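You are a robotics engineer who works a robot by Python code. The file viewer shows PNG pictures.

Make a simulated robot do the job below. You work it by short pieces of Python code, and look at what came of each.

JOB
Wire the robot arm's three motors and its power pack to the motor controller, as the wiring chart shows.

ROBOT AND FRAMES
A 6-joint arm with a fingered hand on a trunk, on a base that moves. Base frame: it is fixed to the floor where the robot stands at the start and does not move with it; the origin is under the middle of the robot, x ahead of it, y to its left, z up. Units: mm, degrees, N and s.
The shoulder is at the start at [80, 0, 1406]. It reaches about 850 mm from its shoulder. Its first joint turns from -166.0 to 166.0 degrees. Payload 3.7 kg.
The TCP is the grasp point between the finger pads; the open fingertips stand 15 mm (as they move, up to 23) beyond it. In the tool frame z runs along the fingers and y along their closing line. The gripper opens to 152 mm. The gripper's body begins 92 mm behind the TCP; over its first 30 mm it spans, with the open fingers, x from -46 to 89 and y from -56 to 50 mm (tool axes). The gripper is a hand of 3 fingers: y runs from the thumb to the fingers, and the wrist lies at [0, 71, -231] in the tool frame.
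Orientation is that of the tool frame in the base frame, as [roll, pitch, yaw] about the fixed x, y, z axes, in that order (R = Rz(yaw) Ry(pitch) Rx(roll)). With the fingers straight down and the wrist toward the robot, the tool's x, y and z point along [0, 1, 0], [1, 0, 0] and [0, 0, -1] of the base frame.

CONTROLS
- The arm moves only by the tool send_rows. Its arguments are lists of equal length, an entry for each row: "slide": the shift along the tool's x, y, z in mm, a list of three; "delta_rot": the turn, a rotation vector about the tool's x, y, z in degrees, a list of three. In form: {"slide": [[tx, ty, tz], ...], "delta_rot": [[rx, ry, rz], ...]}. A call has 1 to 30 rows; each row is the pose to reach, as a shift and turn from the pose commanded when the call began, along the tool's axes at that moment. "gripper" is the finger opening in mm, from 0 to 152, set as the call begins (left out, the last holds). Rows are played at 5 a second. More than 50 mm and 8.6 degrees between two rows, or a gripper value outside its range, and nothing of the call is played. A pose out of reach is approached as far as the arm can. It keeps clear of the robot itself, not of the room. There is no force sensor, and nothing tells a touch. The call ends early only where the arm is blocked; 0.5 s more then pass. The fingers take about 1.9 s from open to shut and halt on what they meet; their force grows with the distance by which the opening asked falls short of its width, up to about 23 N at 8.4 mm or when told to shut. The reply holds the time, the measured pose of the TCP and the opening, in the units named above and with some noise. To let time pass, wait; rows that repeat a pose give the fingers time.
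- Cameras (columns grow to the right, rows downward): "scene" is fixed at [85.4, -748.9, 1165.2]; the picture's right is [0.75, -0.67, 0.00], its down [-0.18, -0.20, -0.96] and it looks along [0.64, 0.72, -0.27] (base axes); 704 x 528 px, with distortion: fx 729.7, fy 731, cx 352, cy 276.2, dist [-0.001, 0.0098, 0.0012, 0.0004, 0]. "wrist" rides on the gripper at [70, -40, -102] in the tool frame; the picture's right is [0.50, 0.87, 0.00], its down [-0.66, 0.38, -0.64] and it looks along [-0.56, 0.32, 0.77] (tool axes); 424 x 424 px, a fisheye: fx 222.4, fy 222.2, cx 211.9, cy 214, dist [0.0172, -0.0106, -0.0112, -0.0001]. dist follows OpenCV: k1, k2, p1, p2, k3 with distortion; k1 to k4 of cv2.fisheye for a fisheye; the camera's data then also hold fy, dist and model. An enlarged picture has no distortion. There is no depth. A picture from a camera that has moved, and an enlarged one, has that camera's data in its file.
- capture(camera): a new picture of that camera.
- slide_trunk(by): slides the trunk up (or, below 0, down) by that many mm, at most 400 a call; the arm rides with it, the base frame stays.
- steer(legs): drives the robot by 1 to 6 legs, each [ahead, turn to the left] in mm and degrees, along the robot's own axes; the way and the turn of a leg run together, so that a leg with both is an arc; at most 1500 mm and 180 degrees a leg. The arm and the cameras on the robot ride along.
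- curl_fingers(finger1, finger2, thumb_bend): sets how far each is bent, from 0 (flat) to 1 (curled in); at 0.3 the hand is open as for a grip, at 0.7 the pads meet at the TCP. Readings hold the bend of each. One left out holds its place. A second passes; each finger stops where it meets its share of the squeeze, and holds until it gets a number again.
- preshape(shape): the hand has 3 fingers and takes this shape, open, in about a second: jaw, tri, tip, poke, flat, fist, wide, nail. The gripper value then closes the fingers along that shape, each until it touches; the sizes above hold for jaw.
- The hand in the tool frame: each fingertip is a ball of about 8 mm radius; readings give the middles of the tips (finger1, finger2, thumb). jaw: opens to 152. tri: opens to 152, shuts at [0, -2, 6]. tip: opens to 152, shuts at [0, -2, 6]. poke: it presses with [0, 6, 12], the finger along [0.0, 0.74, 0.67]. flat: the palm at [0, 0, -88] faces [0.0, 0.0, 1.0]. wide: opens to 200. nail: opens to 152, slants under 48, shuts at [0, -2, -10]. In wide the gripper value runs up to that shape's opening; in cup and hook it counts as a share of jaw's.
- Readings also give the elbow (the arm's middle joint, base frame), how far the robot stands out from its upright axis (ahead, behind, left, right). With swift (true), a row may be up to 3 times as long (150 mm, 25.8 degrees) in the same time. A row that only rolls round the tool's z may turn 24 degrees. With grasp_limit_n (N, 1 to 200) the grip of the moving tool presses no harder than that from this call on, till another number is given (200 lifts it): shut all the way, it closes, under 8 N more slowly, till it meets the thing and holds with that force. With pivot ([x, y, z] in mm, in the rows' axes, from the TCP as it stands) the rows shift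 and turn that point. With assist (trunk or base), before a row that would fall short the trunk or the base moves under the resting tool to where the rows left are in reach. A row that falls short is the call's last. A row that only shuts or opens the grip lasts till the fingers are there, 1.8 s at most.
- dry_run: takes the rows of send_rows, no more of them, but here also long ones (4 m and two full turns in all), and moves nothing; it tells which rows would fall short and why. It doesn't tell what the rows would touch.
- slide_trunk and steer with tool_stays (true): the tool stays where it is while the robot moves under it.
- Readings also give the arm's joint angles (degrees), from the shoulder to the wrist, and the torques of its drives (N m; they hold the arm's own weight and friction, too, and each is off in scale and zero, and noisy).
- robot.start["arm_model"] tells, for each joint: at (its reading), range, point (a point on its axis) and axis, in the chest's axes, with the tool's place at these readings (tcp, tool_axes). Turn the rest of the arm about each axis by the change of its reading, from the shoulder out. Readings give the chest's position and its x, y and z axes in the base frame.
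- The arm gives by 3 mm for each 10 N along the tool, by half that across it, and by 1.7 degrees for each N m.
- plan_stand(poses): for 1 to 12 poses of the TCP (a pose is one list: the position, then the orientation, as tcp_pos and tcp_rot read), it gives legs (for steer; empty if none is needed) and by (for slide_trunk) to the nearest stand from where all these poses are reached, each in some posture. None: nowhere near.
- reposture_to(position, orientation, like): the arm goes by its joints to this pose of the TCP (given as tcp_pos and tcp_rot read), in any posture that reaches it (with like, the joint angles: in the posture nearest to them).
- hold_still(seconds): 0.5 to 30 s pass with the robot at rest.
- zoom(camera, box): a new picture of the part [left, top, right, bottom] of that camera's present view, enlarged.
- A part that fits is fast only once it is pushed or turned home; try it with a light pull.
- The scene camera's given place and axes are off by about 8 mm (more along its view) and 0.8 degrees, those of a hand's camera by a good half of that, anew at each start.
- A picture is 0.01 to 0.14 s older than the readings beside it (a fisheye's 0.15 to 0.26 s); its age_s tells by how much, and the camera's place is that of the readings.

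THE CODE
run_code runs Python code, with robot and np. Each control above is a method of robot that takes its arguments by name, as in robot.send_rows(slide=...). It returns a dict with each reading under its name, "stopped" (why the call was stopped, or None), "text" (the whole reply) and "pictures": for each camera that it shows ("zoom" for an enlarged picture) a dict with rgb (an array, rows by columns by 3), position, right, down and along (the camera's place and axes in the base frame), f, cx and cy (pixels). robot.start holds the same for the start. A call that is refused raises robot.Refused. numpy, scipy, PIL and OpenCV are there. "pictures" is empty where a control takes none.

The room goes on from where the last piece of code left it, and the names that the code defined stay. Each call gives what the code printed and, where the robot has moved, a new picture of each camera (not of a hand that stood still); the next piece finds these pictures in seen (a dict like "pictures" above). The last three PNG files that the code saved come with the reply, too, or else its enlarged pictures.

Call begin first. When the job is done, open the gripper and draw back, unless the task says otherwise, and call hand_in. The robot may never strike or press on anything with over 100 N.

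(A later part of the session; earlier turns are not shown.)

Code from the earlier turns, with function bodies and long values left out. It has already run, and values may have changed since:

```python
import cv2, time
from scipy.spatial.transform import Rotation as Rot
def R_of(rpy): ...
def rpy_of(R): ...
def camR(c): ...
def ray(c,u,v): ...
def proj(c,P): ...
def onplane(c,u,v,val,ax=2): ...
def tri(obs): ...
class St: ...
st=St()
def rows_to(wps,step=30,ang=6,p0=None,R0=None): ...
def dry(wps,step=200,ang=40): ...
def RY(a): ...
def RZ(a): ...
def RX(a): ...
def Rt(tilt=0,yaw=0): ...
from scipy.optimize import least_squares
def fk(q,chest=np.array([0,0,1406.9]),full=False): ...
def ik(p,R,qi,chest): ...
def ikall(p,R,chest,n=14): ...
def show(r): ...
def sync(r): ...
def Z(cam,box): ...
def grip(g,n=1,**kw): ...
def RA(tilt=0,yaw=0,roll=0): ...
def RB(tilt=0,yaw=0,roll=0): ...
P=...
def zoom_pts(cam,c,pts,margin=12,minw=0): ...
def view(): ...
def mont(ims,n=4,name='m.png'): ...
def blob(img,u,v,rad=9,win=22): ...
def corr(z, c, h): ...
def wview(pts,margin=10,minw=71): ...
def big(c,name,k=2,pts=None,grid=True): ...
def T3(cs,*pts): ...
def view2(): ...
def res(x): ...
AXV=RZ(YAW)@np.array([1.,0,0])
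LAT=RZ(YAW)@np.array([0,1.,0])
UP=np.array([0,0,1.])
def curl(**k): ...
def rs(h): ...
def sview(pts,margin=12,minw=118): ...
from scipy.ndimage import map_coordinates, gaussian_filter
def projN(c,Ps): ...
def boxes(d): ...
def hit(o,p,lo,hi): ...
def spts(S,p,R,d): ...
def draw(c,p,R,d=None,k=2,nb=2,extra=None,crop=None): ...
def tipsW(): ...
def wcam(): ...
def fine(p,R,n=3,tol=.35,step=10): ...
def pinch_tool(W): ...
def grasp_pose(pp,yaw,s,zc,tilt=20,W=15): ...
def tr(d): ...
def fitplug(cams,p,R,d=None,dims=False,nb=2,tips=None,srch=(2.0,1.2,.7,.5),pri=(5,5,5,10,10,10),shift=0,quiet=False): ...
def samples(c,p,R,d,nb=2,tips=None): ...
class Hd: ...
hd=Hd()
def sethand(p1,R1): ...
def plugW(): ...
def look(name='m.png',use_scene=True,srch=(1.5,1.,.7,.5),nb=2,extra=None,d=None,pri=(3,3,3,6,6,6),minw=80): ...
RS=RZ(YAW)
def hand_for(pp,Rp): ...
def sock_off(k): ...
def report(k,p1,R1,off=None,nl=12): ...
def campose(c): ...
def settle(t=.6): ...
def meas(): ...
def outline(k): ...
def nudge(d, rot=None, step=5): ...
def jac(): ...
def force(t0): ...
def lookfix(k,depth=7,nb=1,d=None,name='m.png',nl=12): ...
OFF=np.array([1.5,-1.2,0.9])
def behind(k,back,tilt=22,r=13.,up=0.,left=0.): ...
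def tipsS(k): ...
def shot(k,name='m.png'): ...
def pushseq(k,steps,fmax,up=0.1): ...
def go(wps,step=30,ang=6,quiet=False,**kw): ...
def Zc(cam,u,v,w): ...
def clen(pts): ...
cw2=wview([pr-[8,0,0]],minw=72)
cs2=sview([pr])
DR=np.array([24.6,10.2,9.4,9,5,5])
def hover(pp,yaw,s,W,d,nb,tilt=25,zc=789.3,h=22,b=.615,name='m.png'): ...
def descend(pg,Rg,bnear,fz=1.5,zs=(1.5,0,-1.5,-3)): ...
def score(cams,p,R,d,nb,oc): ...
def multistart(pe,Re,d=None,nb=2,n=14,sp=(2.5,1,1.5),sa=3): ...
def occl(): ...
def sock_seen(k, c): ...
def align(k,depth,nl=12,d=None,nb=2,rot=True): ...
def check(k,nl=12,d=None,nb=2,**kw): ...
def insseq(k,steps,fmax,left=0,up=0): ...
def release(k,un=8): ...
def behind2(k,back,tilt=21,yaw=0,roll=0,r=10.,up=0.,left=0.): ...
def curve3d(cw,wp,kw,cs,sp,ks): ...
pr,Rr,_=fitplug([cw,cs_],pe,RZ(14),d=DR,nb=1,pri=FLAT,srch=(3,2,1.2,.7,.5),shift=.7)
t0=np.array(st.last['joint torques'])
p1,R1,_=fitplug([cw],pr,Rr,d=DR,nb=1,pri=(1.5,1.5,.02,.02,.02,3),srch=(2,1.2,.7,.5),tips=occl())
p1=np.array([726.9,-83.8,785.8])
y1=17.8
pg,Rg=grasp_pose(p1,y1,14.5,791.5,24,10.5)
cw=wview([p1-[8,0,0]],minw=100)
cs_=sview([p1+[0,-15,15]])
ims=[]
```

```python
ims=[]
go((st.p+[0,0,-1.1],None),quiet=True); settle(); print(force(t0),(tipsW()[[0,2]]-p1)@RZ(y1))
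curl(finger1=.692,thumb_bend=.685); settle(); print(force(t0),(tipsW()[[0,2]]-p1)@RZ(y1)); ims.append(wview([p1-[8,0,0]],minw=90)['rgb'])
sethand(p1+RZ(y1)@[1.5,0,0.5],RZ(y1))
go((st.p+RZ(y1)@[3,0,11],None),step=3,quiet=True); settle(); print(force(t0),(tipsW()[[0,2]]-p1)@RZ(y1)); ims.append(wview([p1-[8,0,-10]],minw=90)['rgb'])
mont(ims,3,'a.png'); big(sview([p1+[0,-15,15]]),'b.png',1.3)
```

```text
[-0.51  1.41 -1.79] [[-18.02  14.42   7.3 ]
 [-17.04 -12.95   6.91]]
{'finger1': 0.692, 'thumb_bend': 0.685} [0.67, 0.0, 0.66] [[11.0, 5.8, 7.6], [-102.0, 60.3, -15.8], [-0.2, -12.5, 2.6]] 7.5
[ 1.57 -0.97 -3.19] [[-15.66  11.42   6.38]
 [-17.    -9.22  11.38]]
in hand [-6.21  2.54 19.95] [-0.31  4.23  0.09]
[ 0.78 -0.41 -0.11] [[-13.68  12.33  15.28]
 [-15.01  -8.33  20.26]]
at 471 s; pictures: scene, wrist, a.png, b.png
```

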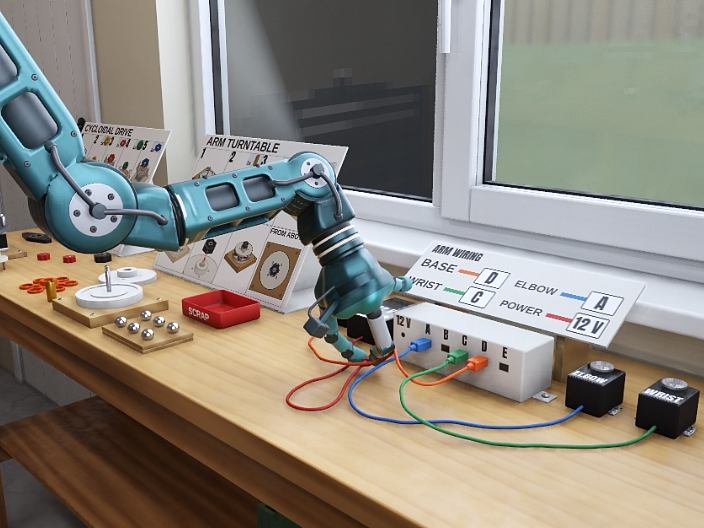

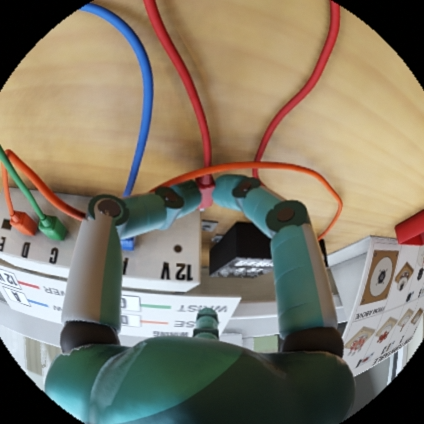

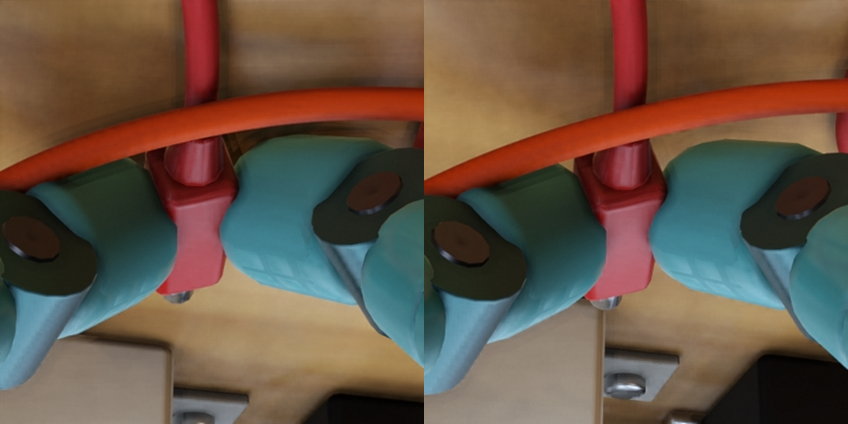

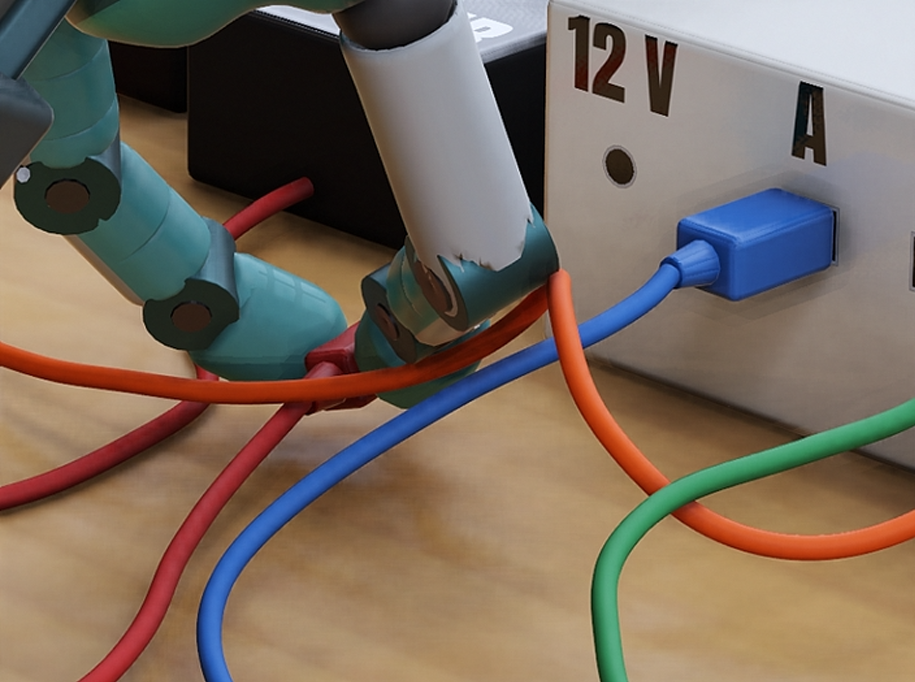

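```python
hd.R=st.m[1].T@(RZ(y1-5)@RX(-14)); hd.p=hd.p+st.m[1].T@(RZ(y1)@[0,-1,1])
pe,Re=plugW()
w=[hand_for(pe+[4,0,14],RZ(-6)@Re),hand_for([740,-88,824],RZ(-28)@Re)]
w=[(p-OFF,R) for p,R in w]; print(dry(w,40,8)[:200])
go(w,step=4,ang=2); settle(1)
multistart(*plugW(),d=DR,nb=1,n=20,sp=(1.5,1,1.5),sa=4)
p2,R2=look(pri=(1,1,1,3,3,3),srch=(1.2,.8,.5),d=DR,nb=1); print((tipsW()[[0,2]]-p2)@R2)
```

```text
every row is in reach
fingertips at the last pose, as now bent (base frame): [[725.0, -73.0, 829.0], [826.0, -102.0, 902.0], [719.0, -93.0, 834.0]]
t 474.4 tcp [724.6, -84.5, 838.6] [166.9, 20.2, 137.2] gap 7.5 q [2.0, 28.0, 0.0, 71.3, -33.7, -101.4, -50.4] stopped None
33.2 [736.42 -88.33 828.34] [-15.39   6.09 -10.81]
31.9 [739.34 -86.51 827.04] [-14.26  -7.52 -18.2 ]
30.3 [740.04 -86.45 826.63] [-12.35  -6.33 -17.18]
29.6 [737.3  -88.14 828.19] [-14.19  -5.13  -8.95]
in hand [-5.85  1.68 15.86] [-15.95  10.24  -0.72]
fit p [736.47 -88.3  828.38] rpy [-15.82   5.88 -10.8 ]  n 7 med 0.07 [ 0.  0.  0. -0.]
in hand [-5.89  1.75 15.84] [-16.38  10.02  -0.71]
[[-15.17  11.07   4.1 ]
 [-16.73 -10.14   3.08]]
at 480 s; pictures: scene, wrist, m.png
```

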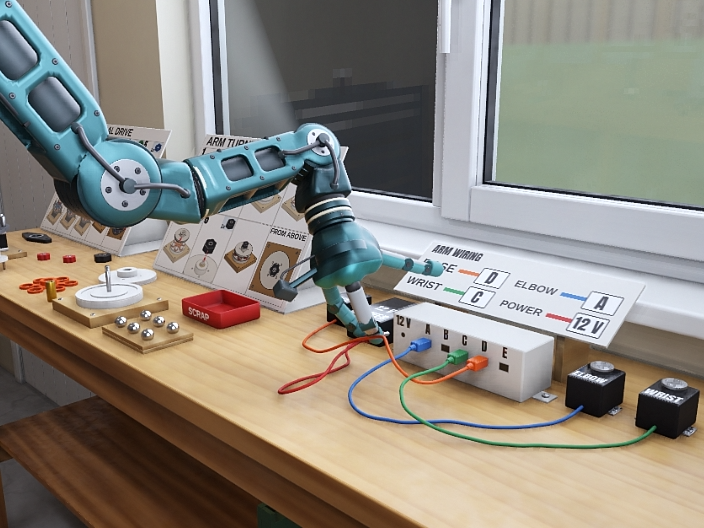

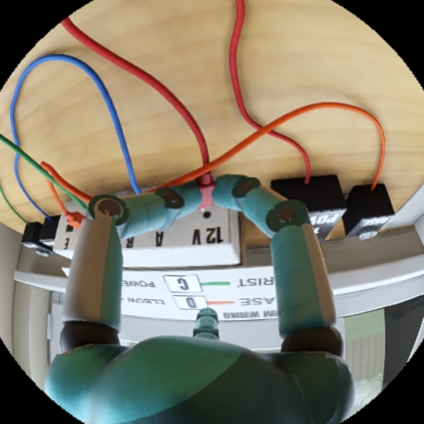

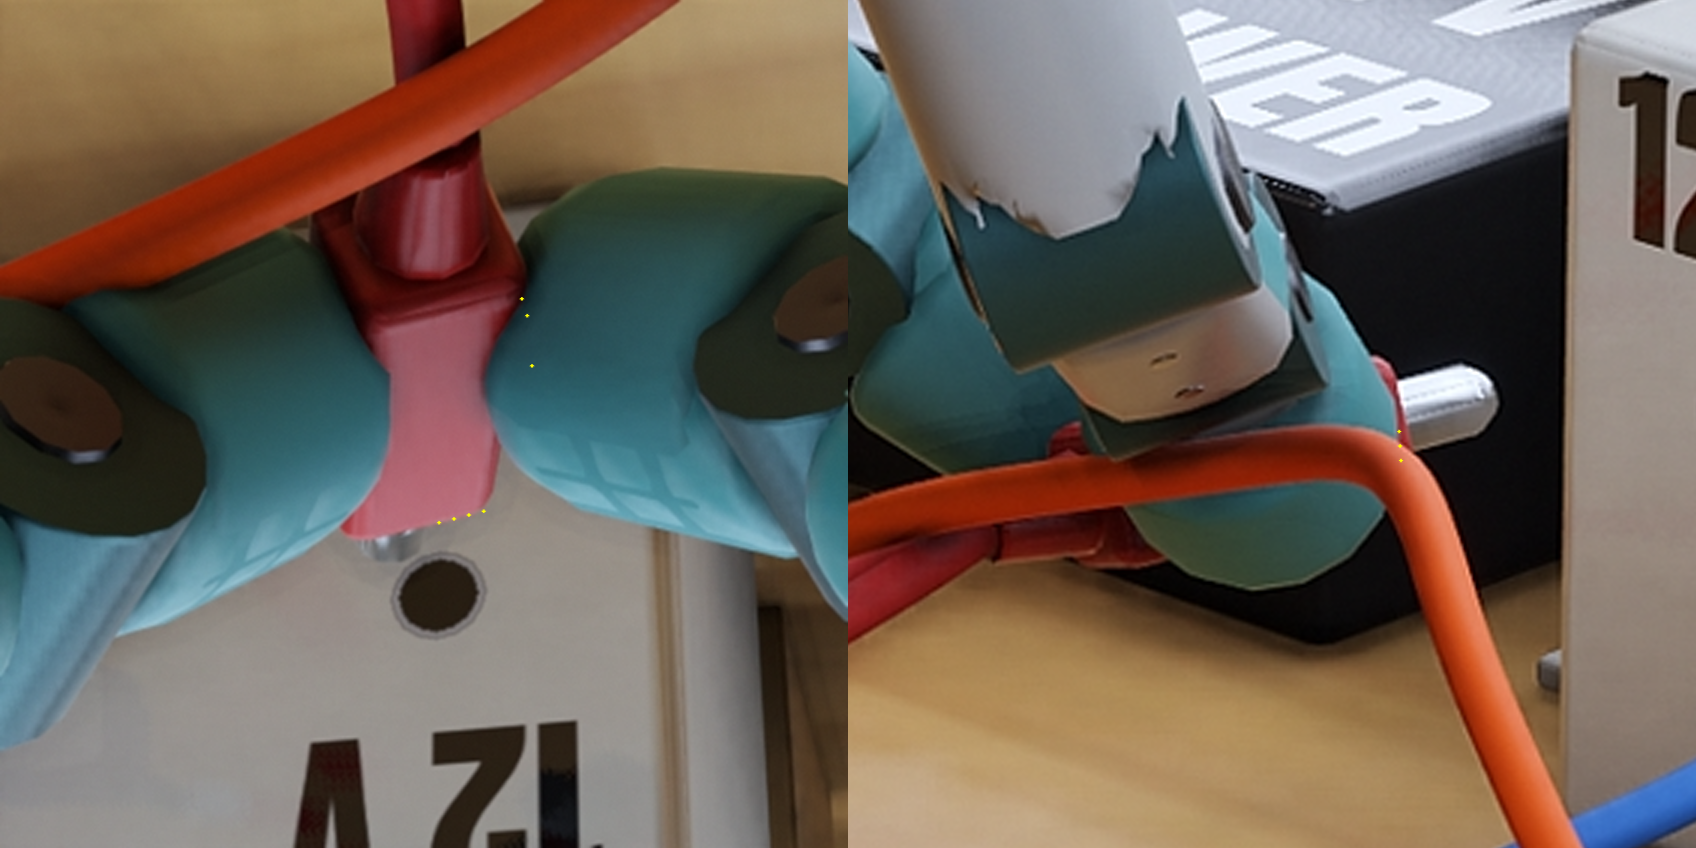

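```python
LB=10.0;RBr=2.65
def wire(p,R):
    L=[];l,w,h=DR[:3]+.3
    c=np.array([[x,y,z] for x in(-l,0) for y in(-w/2,w/2) for z in(-h/2,h/2)])
    for i in range(8):
        for j in range(i):
            if (np.abs(c[i]-c[j])>0).sum()==1: L.append([c[i],c[j]])
    a=np.linspace(0,2*np.pi,25)
    for x,r in((0,RBr),(LB-2,RBr),(LB,1.2),(-l,3.9),(-l-9,2.9)): L.append([[x,r*np.cos(t),r*np.sin(t)] for t in a])
    return [p+np.array(q)@R.T for q in L]
def drawW(c,p,R,k,crop=None,extra=None):
    im=cv2.resize(c['rgb'],None,fx=k,fy=k,interpolation=cv2.INTER_CUBIC)
    for q in wire(p,R): cv2.polylines(im,[(((projN(c,q)+.5)*k-.5)*8).astype(np.int32)],False,(255,255,0),1,cv2.LINE_AA,3)
    if extra is not None:
        for u in (projN(c,extra)+.5)*k-.5: cv2.circle(im,(int(u[0]*8),int(u[1]*8)),12,(255,0,255),-1,cv2.LINE_AA,3)
    if crop:
        u=((projN(c,[p-10*R[:,0]])[0]+.5)*k).astype(int);im=np.pad(im,((crop//2,crop//2),(crop//2,crop//2),(0,0)))[u[1]:u[1]+crop,u[0]:u[0]+crop]
    return im
u0=((projN(hd.cs,[p2-8*R2[:,0]])[0]+.5)*3).astype(int)-424
sx=lambda u,v:(np.array([u-848,v])+u0+.5)/3-.5
wx=lambda u,v:(np.array([u,v])+.5)/2-.5
l,w_,h=DR[:3]
KP=[(hd.cw,[0,-w_/2,h/2],wx(341,539),1),(hd.cw,[0,w_/2,h/2],wx(493,509),1),(hd.cw,[-l,w_/2,h/2],wx(523,283),1),(hd.cw,[-l,-w_/2,h/2],wx(360,318),2),(hd.cw,[LB-2.6,0,0],wx(391,528),1.5),(hd.cw,[-l,0,0],wx(420,222),2),
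    (hd.cs,[LB-2.6,0,0],sx(1461,400),1),(hd.cs,[0,0,0],sx(1380,421),2.5),(hd.cs,[-l-9,0,0],sx(1000,523),2.5)]
def f(x):
    p=p2+x[:3];R=R2@Rot.from_rotvec(np.radians(x[3:6])).as_matrix()
    return np.r_[np.concatenate([(projN(c,[p+R@np.array(q)])[0]+(x[6:]*4.7 if c is hd.cs else 0)-uv)/sg for c,q,uv,sg in KP]),x[6:]/.4]
s=least_squares(f,np.zeros(8));p3=p2+s.x[:3];R3=R2@Rot.from_rotvec(np.radians(s.x[3:6])).as_matrix();print(p3,rpy_of(R3),s.x[6:],s.fun)
mont([drawW(hd.cw,p3,R3,2,700),drawW(hd.cs,p3,R3,3,700),drawW(cw2,np.array([721.41,-131.92,785.8]),RZ(6.15),2,700),drawW(cs2,np.array([721.41,-131.92,785.8]),RZ(6.15),3,700)],2)
```

```text
[736.74 -90.31 828.73] [-15.74  -4.34 -14.35] [-0.17  0.3 ] [ 0.37  0.44 -0.96  0.18  1.3  -0.83 -1.95 -1.21  0.88 -1.29 -0.56  2.79  0.81 -0.44 -0.11 -0.01 -1.36  0.13 -0.42  0.75]
at 480 s; pictures: m.png
```

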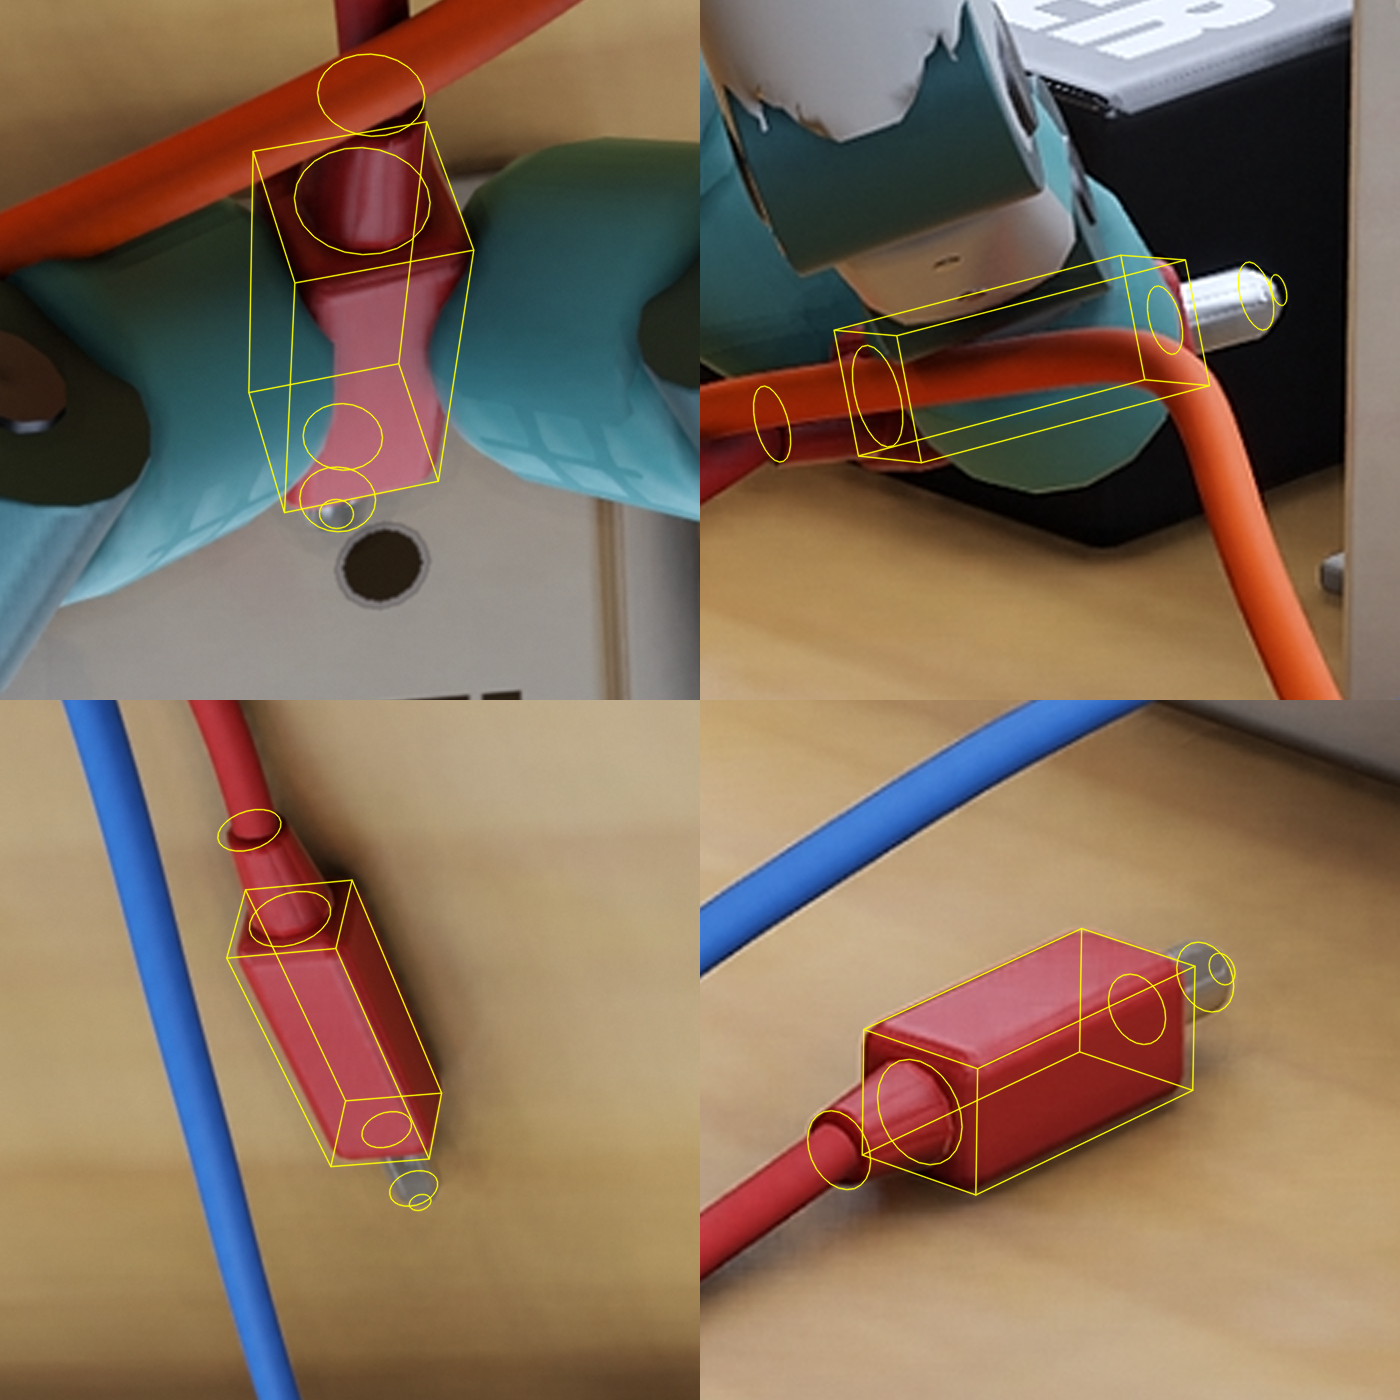

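```python
sethand(p3,R3)
def alignR(depth,off=np.zeros(3)):
    pe,Re=plugW(); tip=pe+Re[:,0]*LB; e=RS.T@(tip-P['12V'])-off
    ax=np.cross(Re[:,0],AXV); D=Rot.from_rotvec(ax/np.linalg.norm(ax)*np.arcsin(np.linalg.norm(ax))).as_matrix()
    piv=st.p+st.R@(hd.p+hd.R[:,0]*LB)
    go((piv+D@(st.p-piv)+RS@np.array([depth-e[0],-e[1],-e[2]]),D@st.R),step=4,ang=2,quiet=True); settle()
def checkR(name='m.png'):
    pe,Re=plugW(); cw=wview([pe-5*Re[:,0]],minw=80); cs_=sview([pe]); hd.cw,hd.cs=cw,cs_
    # socket as seen by the wrist camera, from the far half of its rim
    g=gaussian_filter(cw['rgb'].astype(float).mean(2),.8);pts=[]
    for a in np.radians(np.arange(10,171,10)):
        n=LAT*np.cos(a)+UP*np.sin(a);ts=np.arange(1.2,5.5,.05);pr_=map_coordinates(g,projN(cw,[P['12V']+n*t for t in ts])[:,::-1].T,order=1);dd=pr_[4:]-pr_[:-4]
        if dd.max()>18: pts.append(ts[2:-2][dd.argmax()]*np.array([np.cos(a),np.sin(a)]))
    pts=np.array(pts); o=least_squares(lambda c:np.linalg.norm(pts-c,axis=1)-3.35,[0,0],loss='soft_l1',f_scale=.1).x
    hd.off=np.r_[0,o]; print('socket seen at',hd.off,len(pts)); e=report('12V',pe,Re,hd.off,LB)
    ex=[q+RS@hd.off for q in outline('12V')]
    mont([drawW(cw,pe,Re,2,700,ex),drawW(cs_,pe,Re,3,700,outline('12V'))],2,name); return e
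alignR(-16); alignR(-8); e=checkR()
```

```text
in hand [-7.48  0.43 15.76] [-16.54  -0.23  -4.15]
socket seen at [ 0.    0.6  -0.87] 17
tip rel socket (depth,left,up) [-9.45 -0.44  1.37] rpy [-16.29  -0.28  -0.1 ]
at 487 s; pictures: scene, wrist, m.png
```

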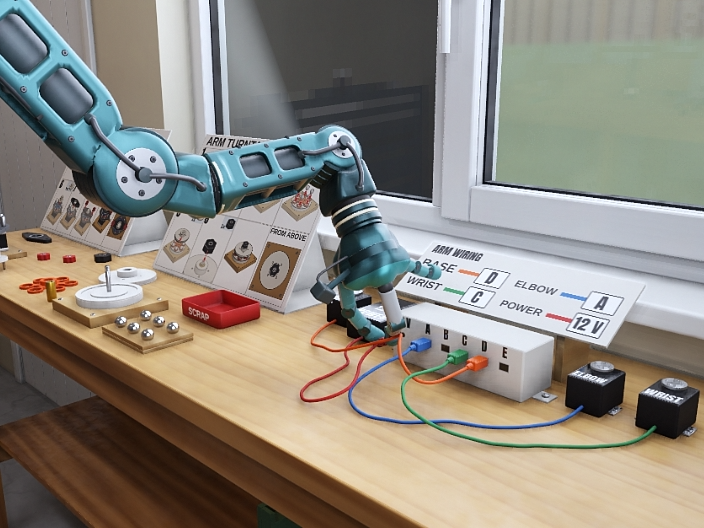

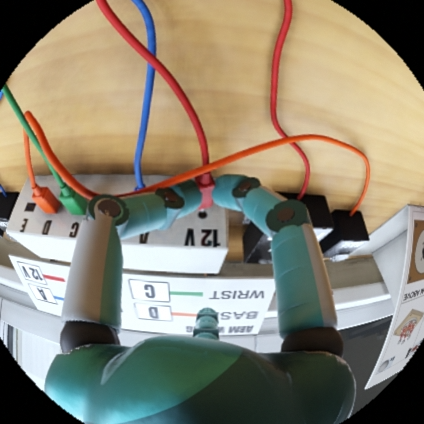

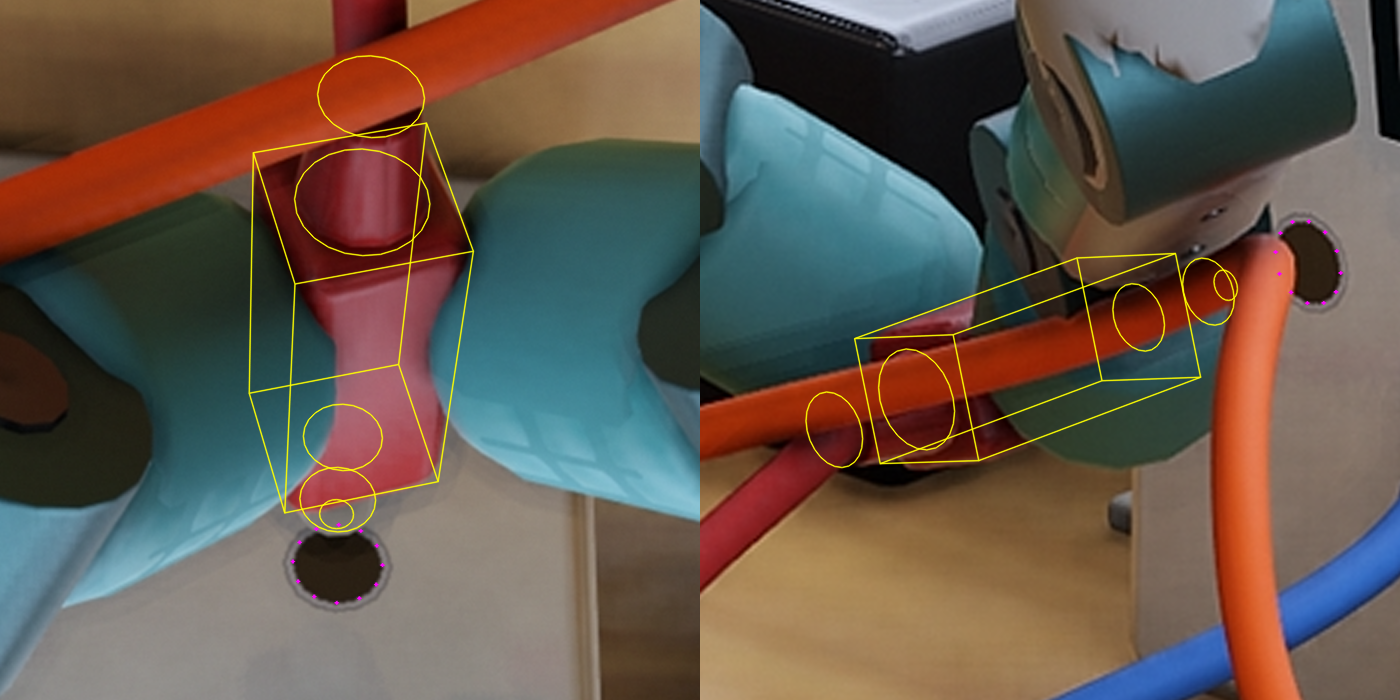

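```python
t0=np.array(st.last['joint torques'])
nudge([6,.4,-1.0],step=2); e=checkR()
nudge([4,-e[1]*.7,-(e[2]-.3)*.7],step=1.5); print(force(t0)); e=checkR('b.png')
```

```text
m-cmd [ 0.56 -1.23  2.35] tq [-0.14, 13.65, 0.16, 5.14, -0.55, 0.11, 0.03] [11.0, 5.8, 7.6] [-0.1, -11.6, 2.4]
socket seen at [ 0.    0.1  -0.18] 17
tip rel socket (depth,left,up) [-2.88 -0.14  0.15] rpy [-16.32  -0.18  -0.11]
m-cmd [ 0.05 -2.06  2.97] tq [0.23, 14.72, 0.58, 5.73, -0.66, 0.2, 0.08] [11.0, 5.8, 7.6] [-0.1, -11.6, 2.4]
[0.3  0.12 1.6 ]
socket seen at [ 0.   -0.9   0.52] 17
tip rel socket (depth,left,up) [0.62 0.13 0.19] rpy [-16.36  -0.2   -0.11]
at 491 s; pictures: scene, wrist, m.png, b.png
```

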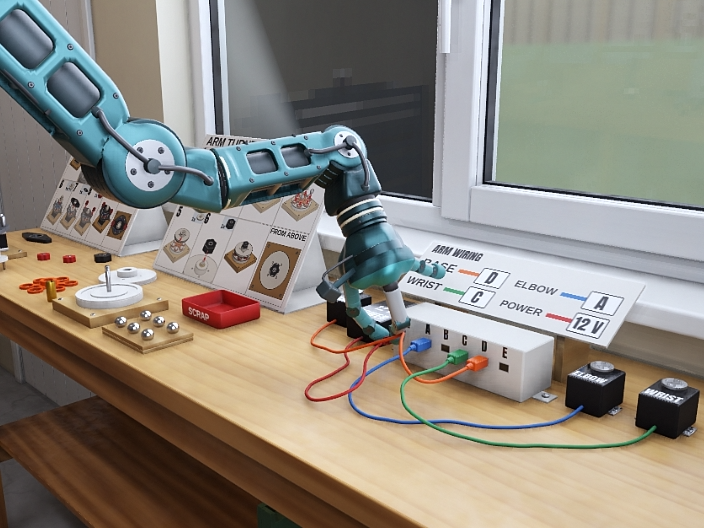

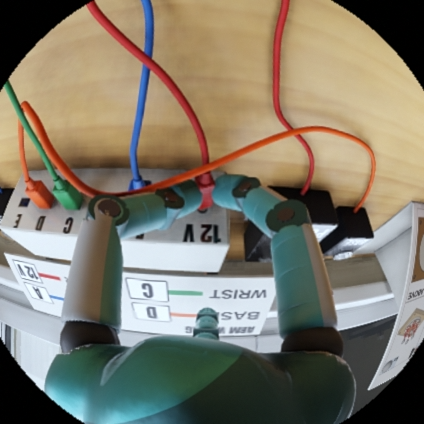

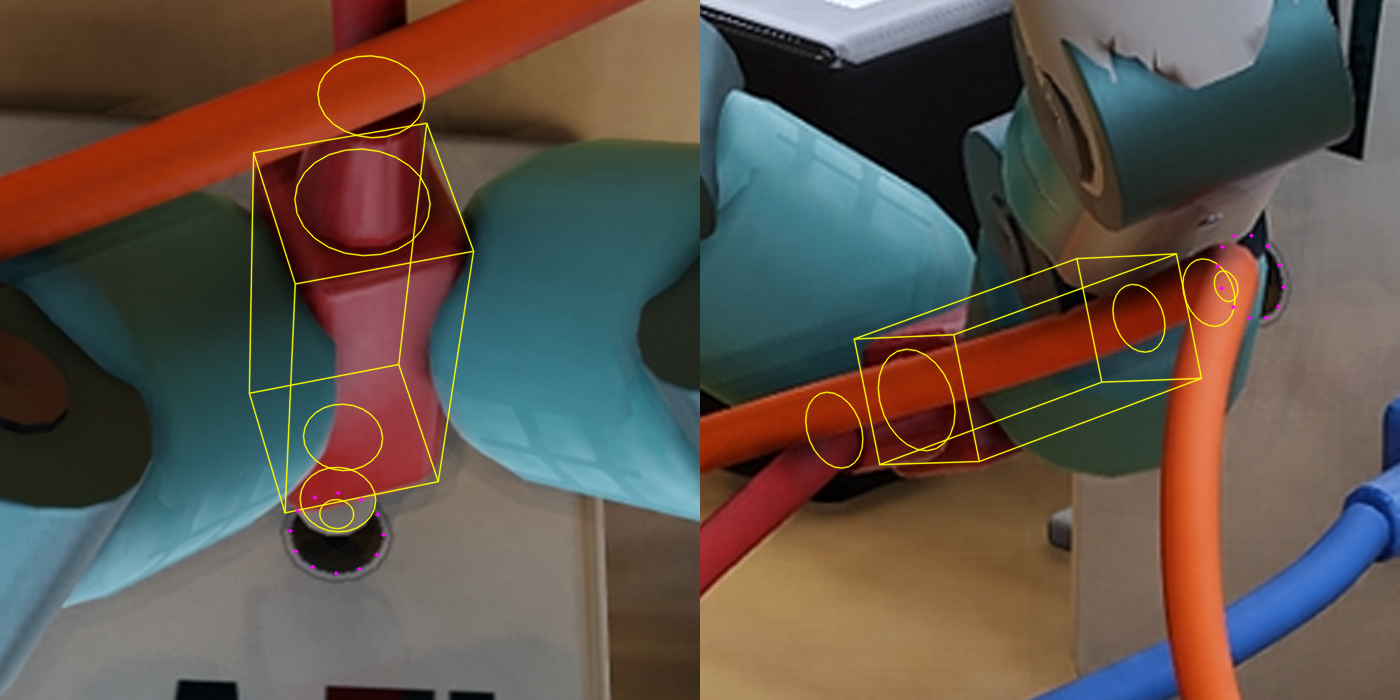

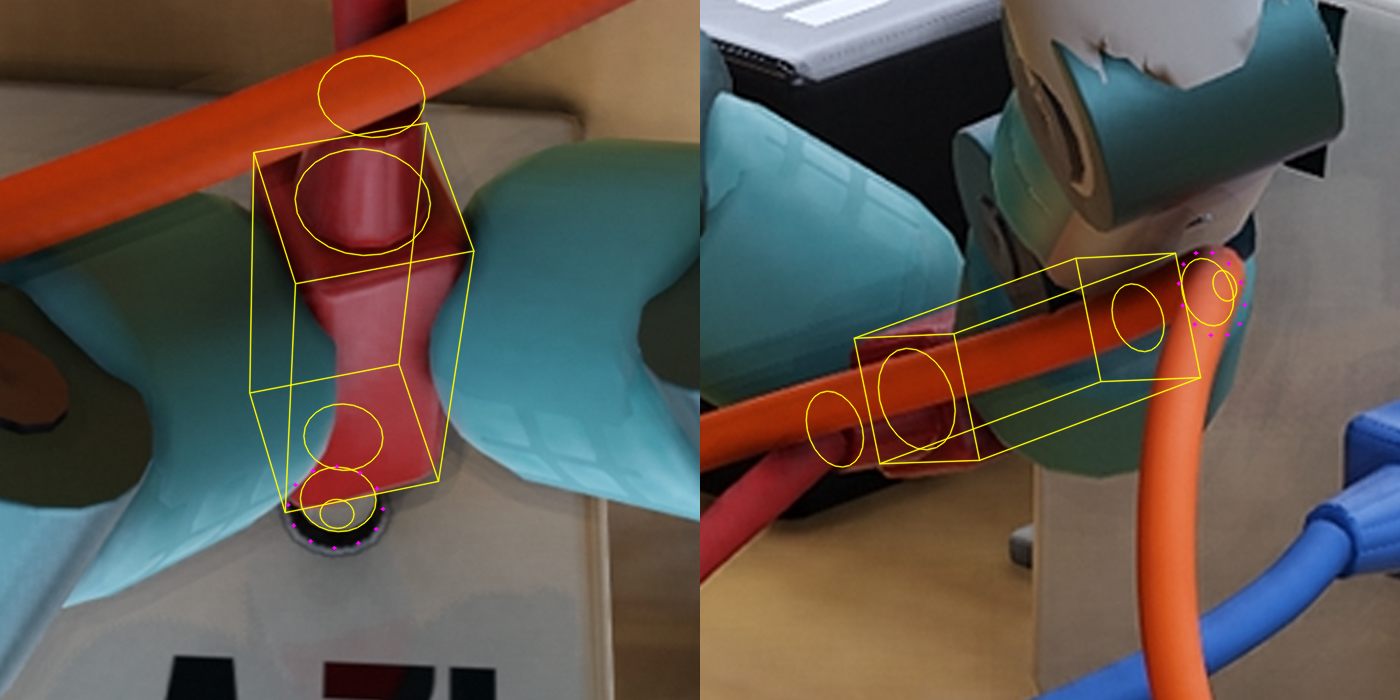

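```python
t0=np.array(st.last['joint torques']); insseq('12V',[3,2.5,2.5,2.5],5)
```

```text
m-cmd [ 0.33 -0.68  1.89] tq [-0.13, 16.07, 0.19, 6.33, -0.49, 0.85, 0.35] [11.0, 5.8, 7.6] [-0.1, -11.6, 2.4]
F [ 3.17 -0.01 -0.49] [-22.37  13.38   2.77 -21.81  -7.26   7.89]
m-cmd [-0.38 -0.96  2.45] tq [0.1, 16.86, 0.1, 6.54, -0.44, 1.2, 0.46] [11.3, 7.5, 7.5] [-0.1, -11.6, 2.4]
F [ 5.01 -0.74 -0.99] [-20.2   14.76   3.63 -20.04  -7.54   8.47]
at 493 s; pictures: scene, wrist, a.png
```

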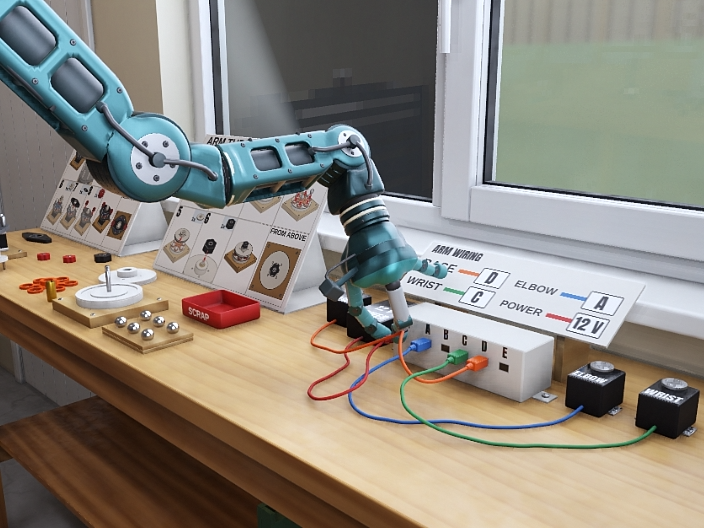

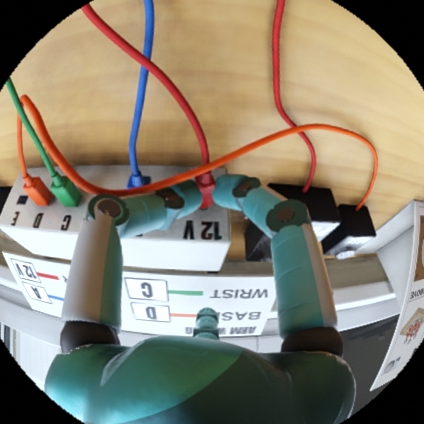

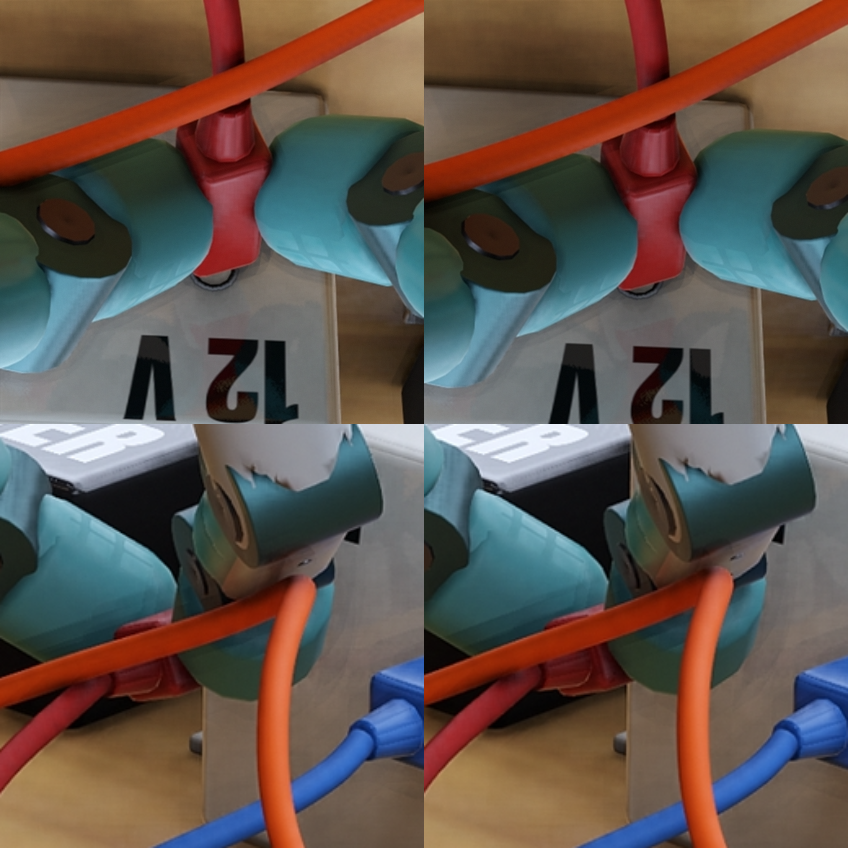

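```python
insseq('12V',[2.2,2.2],6.2,up=-.3)
```

```text
m-cmd [-3.12 -1.    2.46] tq [-0.3, 17.3, 0.29, 6.77, -0.41, 1.6, 0.56] [11.3, 7.5, 7.5] [-0.1, -11.6, 2.4]
F [ 6.83 -0.5  -1.81] [-20.76  14.74   3.38 -20.61  -7.57   8.19]
at 495 s; pictures: scene, wrist, a.png
```

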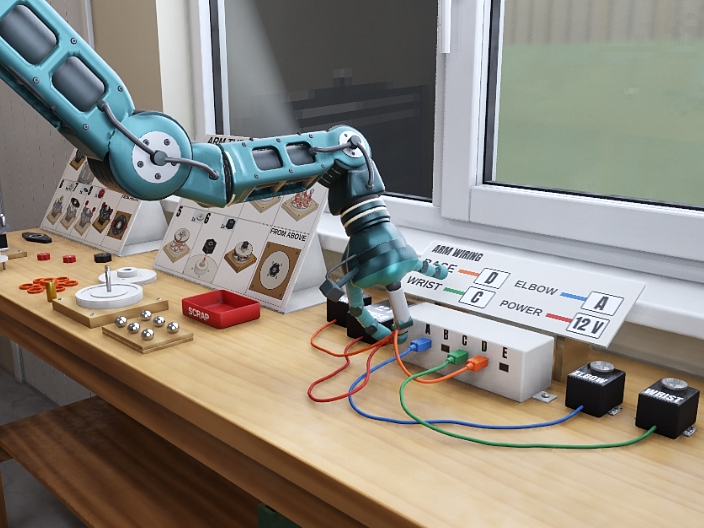

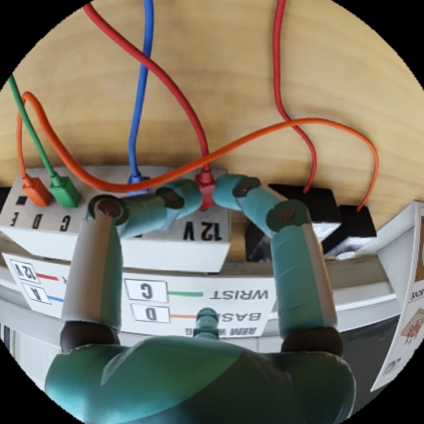

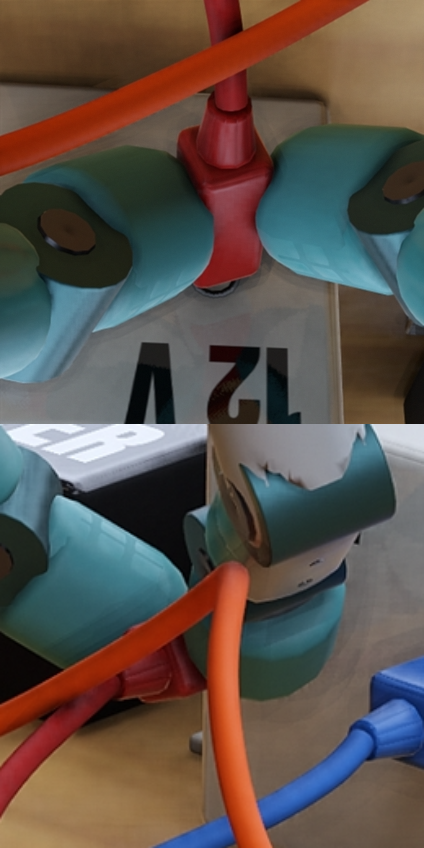

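```python
nudge([-4.5,0,0],step=1.5); print(force(t0))
curl(finger1=.65,thumb_bend=.65); settle(); print(force(t0),tipsS('12V').ravel())
go([behind2('12V',30,r=11,up=2),behind2('12V',42,r=10,up=-1.3)],step=2.5,ang=1.5,quiet=True); settle(); print(force(t0),tipsS('12V').ravel())
t0=np.array(st.last['joint torques']); shot('12V')
```

```text
m-cmd [ 1.09 -1.52  2.77] tq [-0.31, 14.66, -0.02, 5.68, -0.58, 0.39, 0.19] [11.3, 7.5, 7.5] [-0.1, -11.6, 2.4]
[ 1.08  0.64 -0.98]
{'finger1': 0.65, 'thumb_bend': 0.65} [0.65, 0.0, 0.65] [[15.6, 8.5, 8.1], [-102.0, 60.3, -15.8], [0.4, -20.6, 7.2]] 17.2
[-0.09  0.02 -0.9 ] [-23.83  16.98   1.89 -22.21 -12.8    3.75]
[ 0.07 -0.14 -1.76] [-45.88  15.64  -4.46 -46.32 -14.16  -2.43]
at 501 s; pictures: scene, wrist, m.png
```

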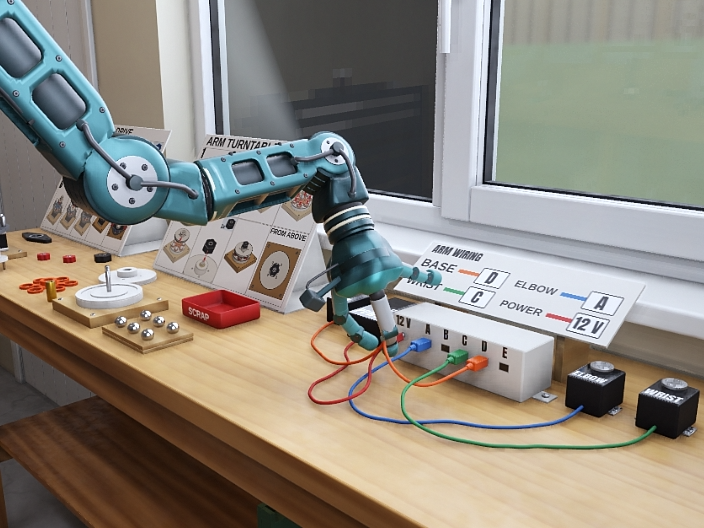

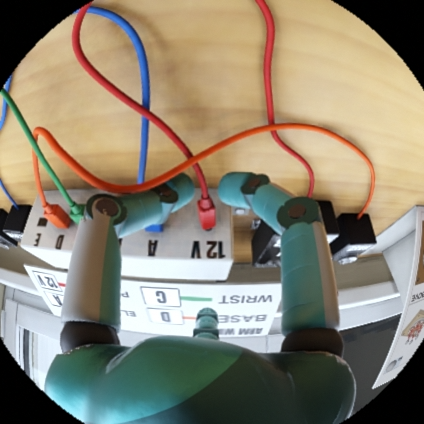

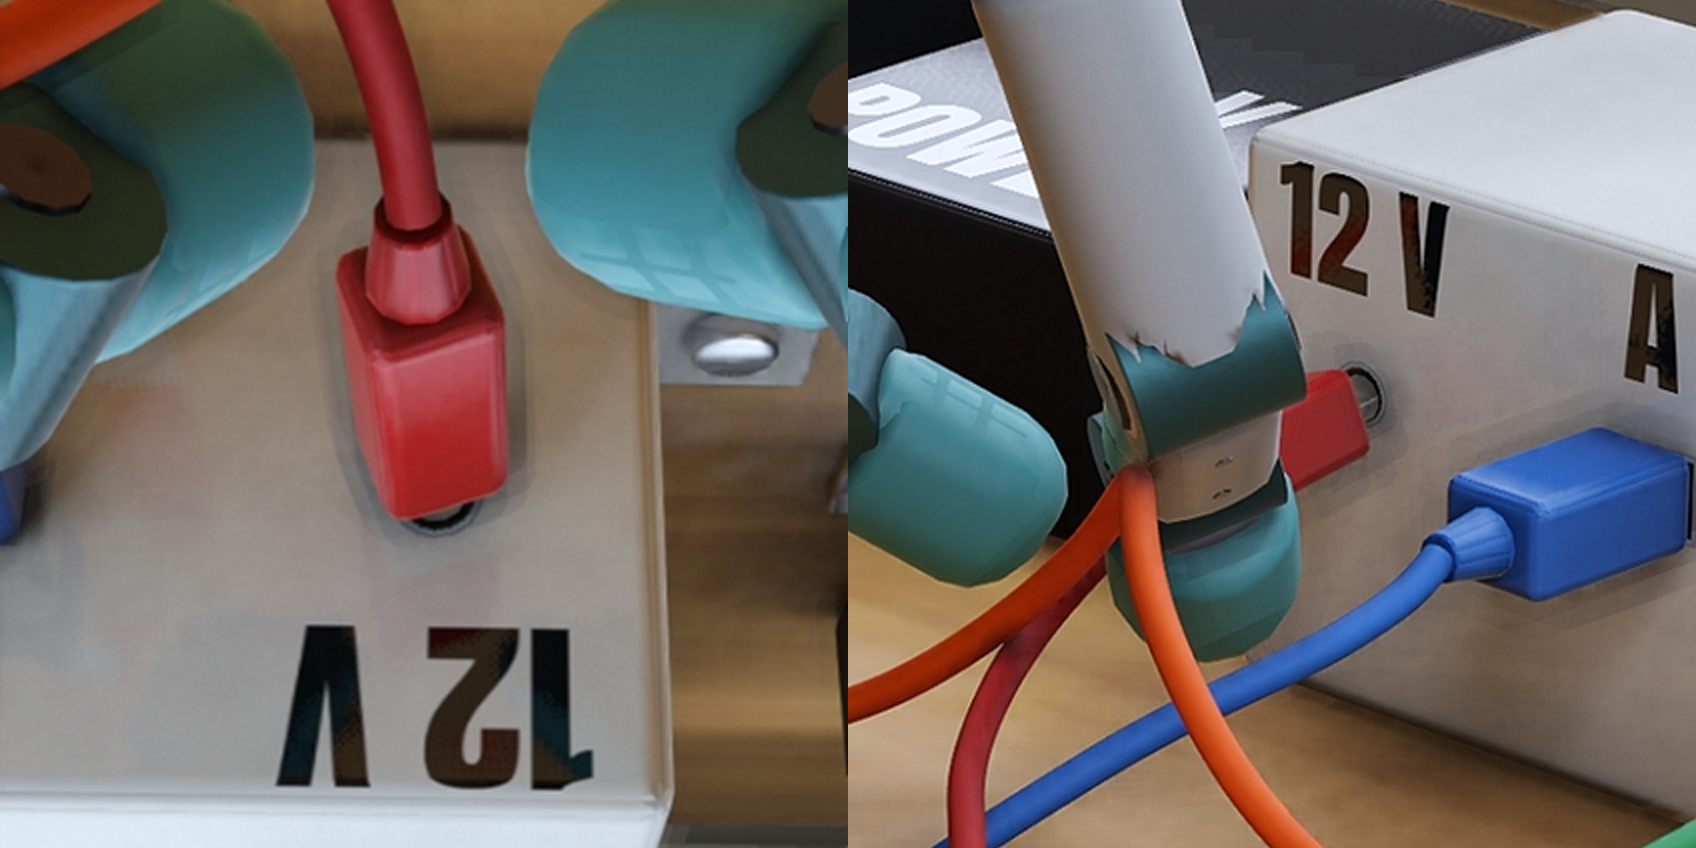

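```python
nudge([2.5,-.7,-2.2],step=1.5); curl(finger1=.68,thumb_bend=.68); settle(); print(force(t0),tipsS('12V').ravel()); shot('12V','b.png')
curl(finger1=.702,thumb_bend=.702); settle(); print(force(t0),tipsS('12V').ravel()); shot('12V')
```

```text
m-cmd [ 1.39 -1.69  3.39] tq [0.34, 13.59, -0.11, 5.19, -0.63, 0.1, -0.02] [15.6, 8.5, 8.1] [0.5, -17.2, 6.1]
{'finger1': 0.68, 'thumb_bend': 0.68} [0.68, 0.0, 0.68] [[11.1, 6.8, 7.7], [-102.0, 60.3, -15.8], [-0.3, -11.6, 6.2]] 5.8
[-0.78  0.1   0.58] [-40.21  10.3   -3.08 -40.05 -11.33  -1.39]
{'finger1': 0.702, 'thumb_bend': 0.702} [0.69, 0.0, 0.69] [[9.0, 5.2, 7.7], [-102.0, 60.3, -15.8], [-0.7, -9.0, 6.7]] 1.4
[2.19 0.35 0.59] [-41.53   7.6   -3.94 -42.26  -9.39  -1.31]
at 506 s; pictures: scene, wrist, b.png, m.png
```

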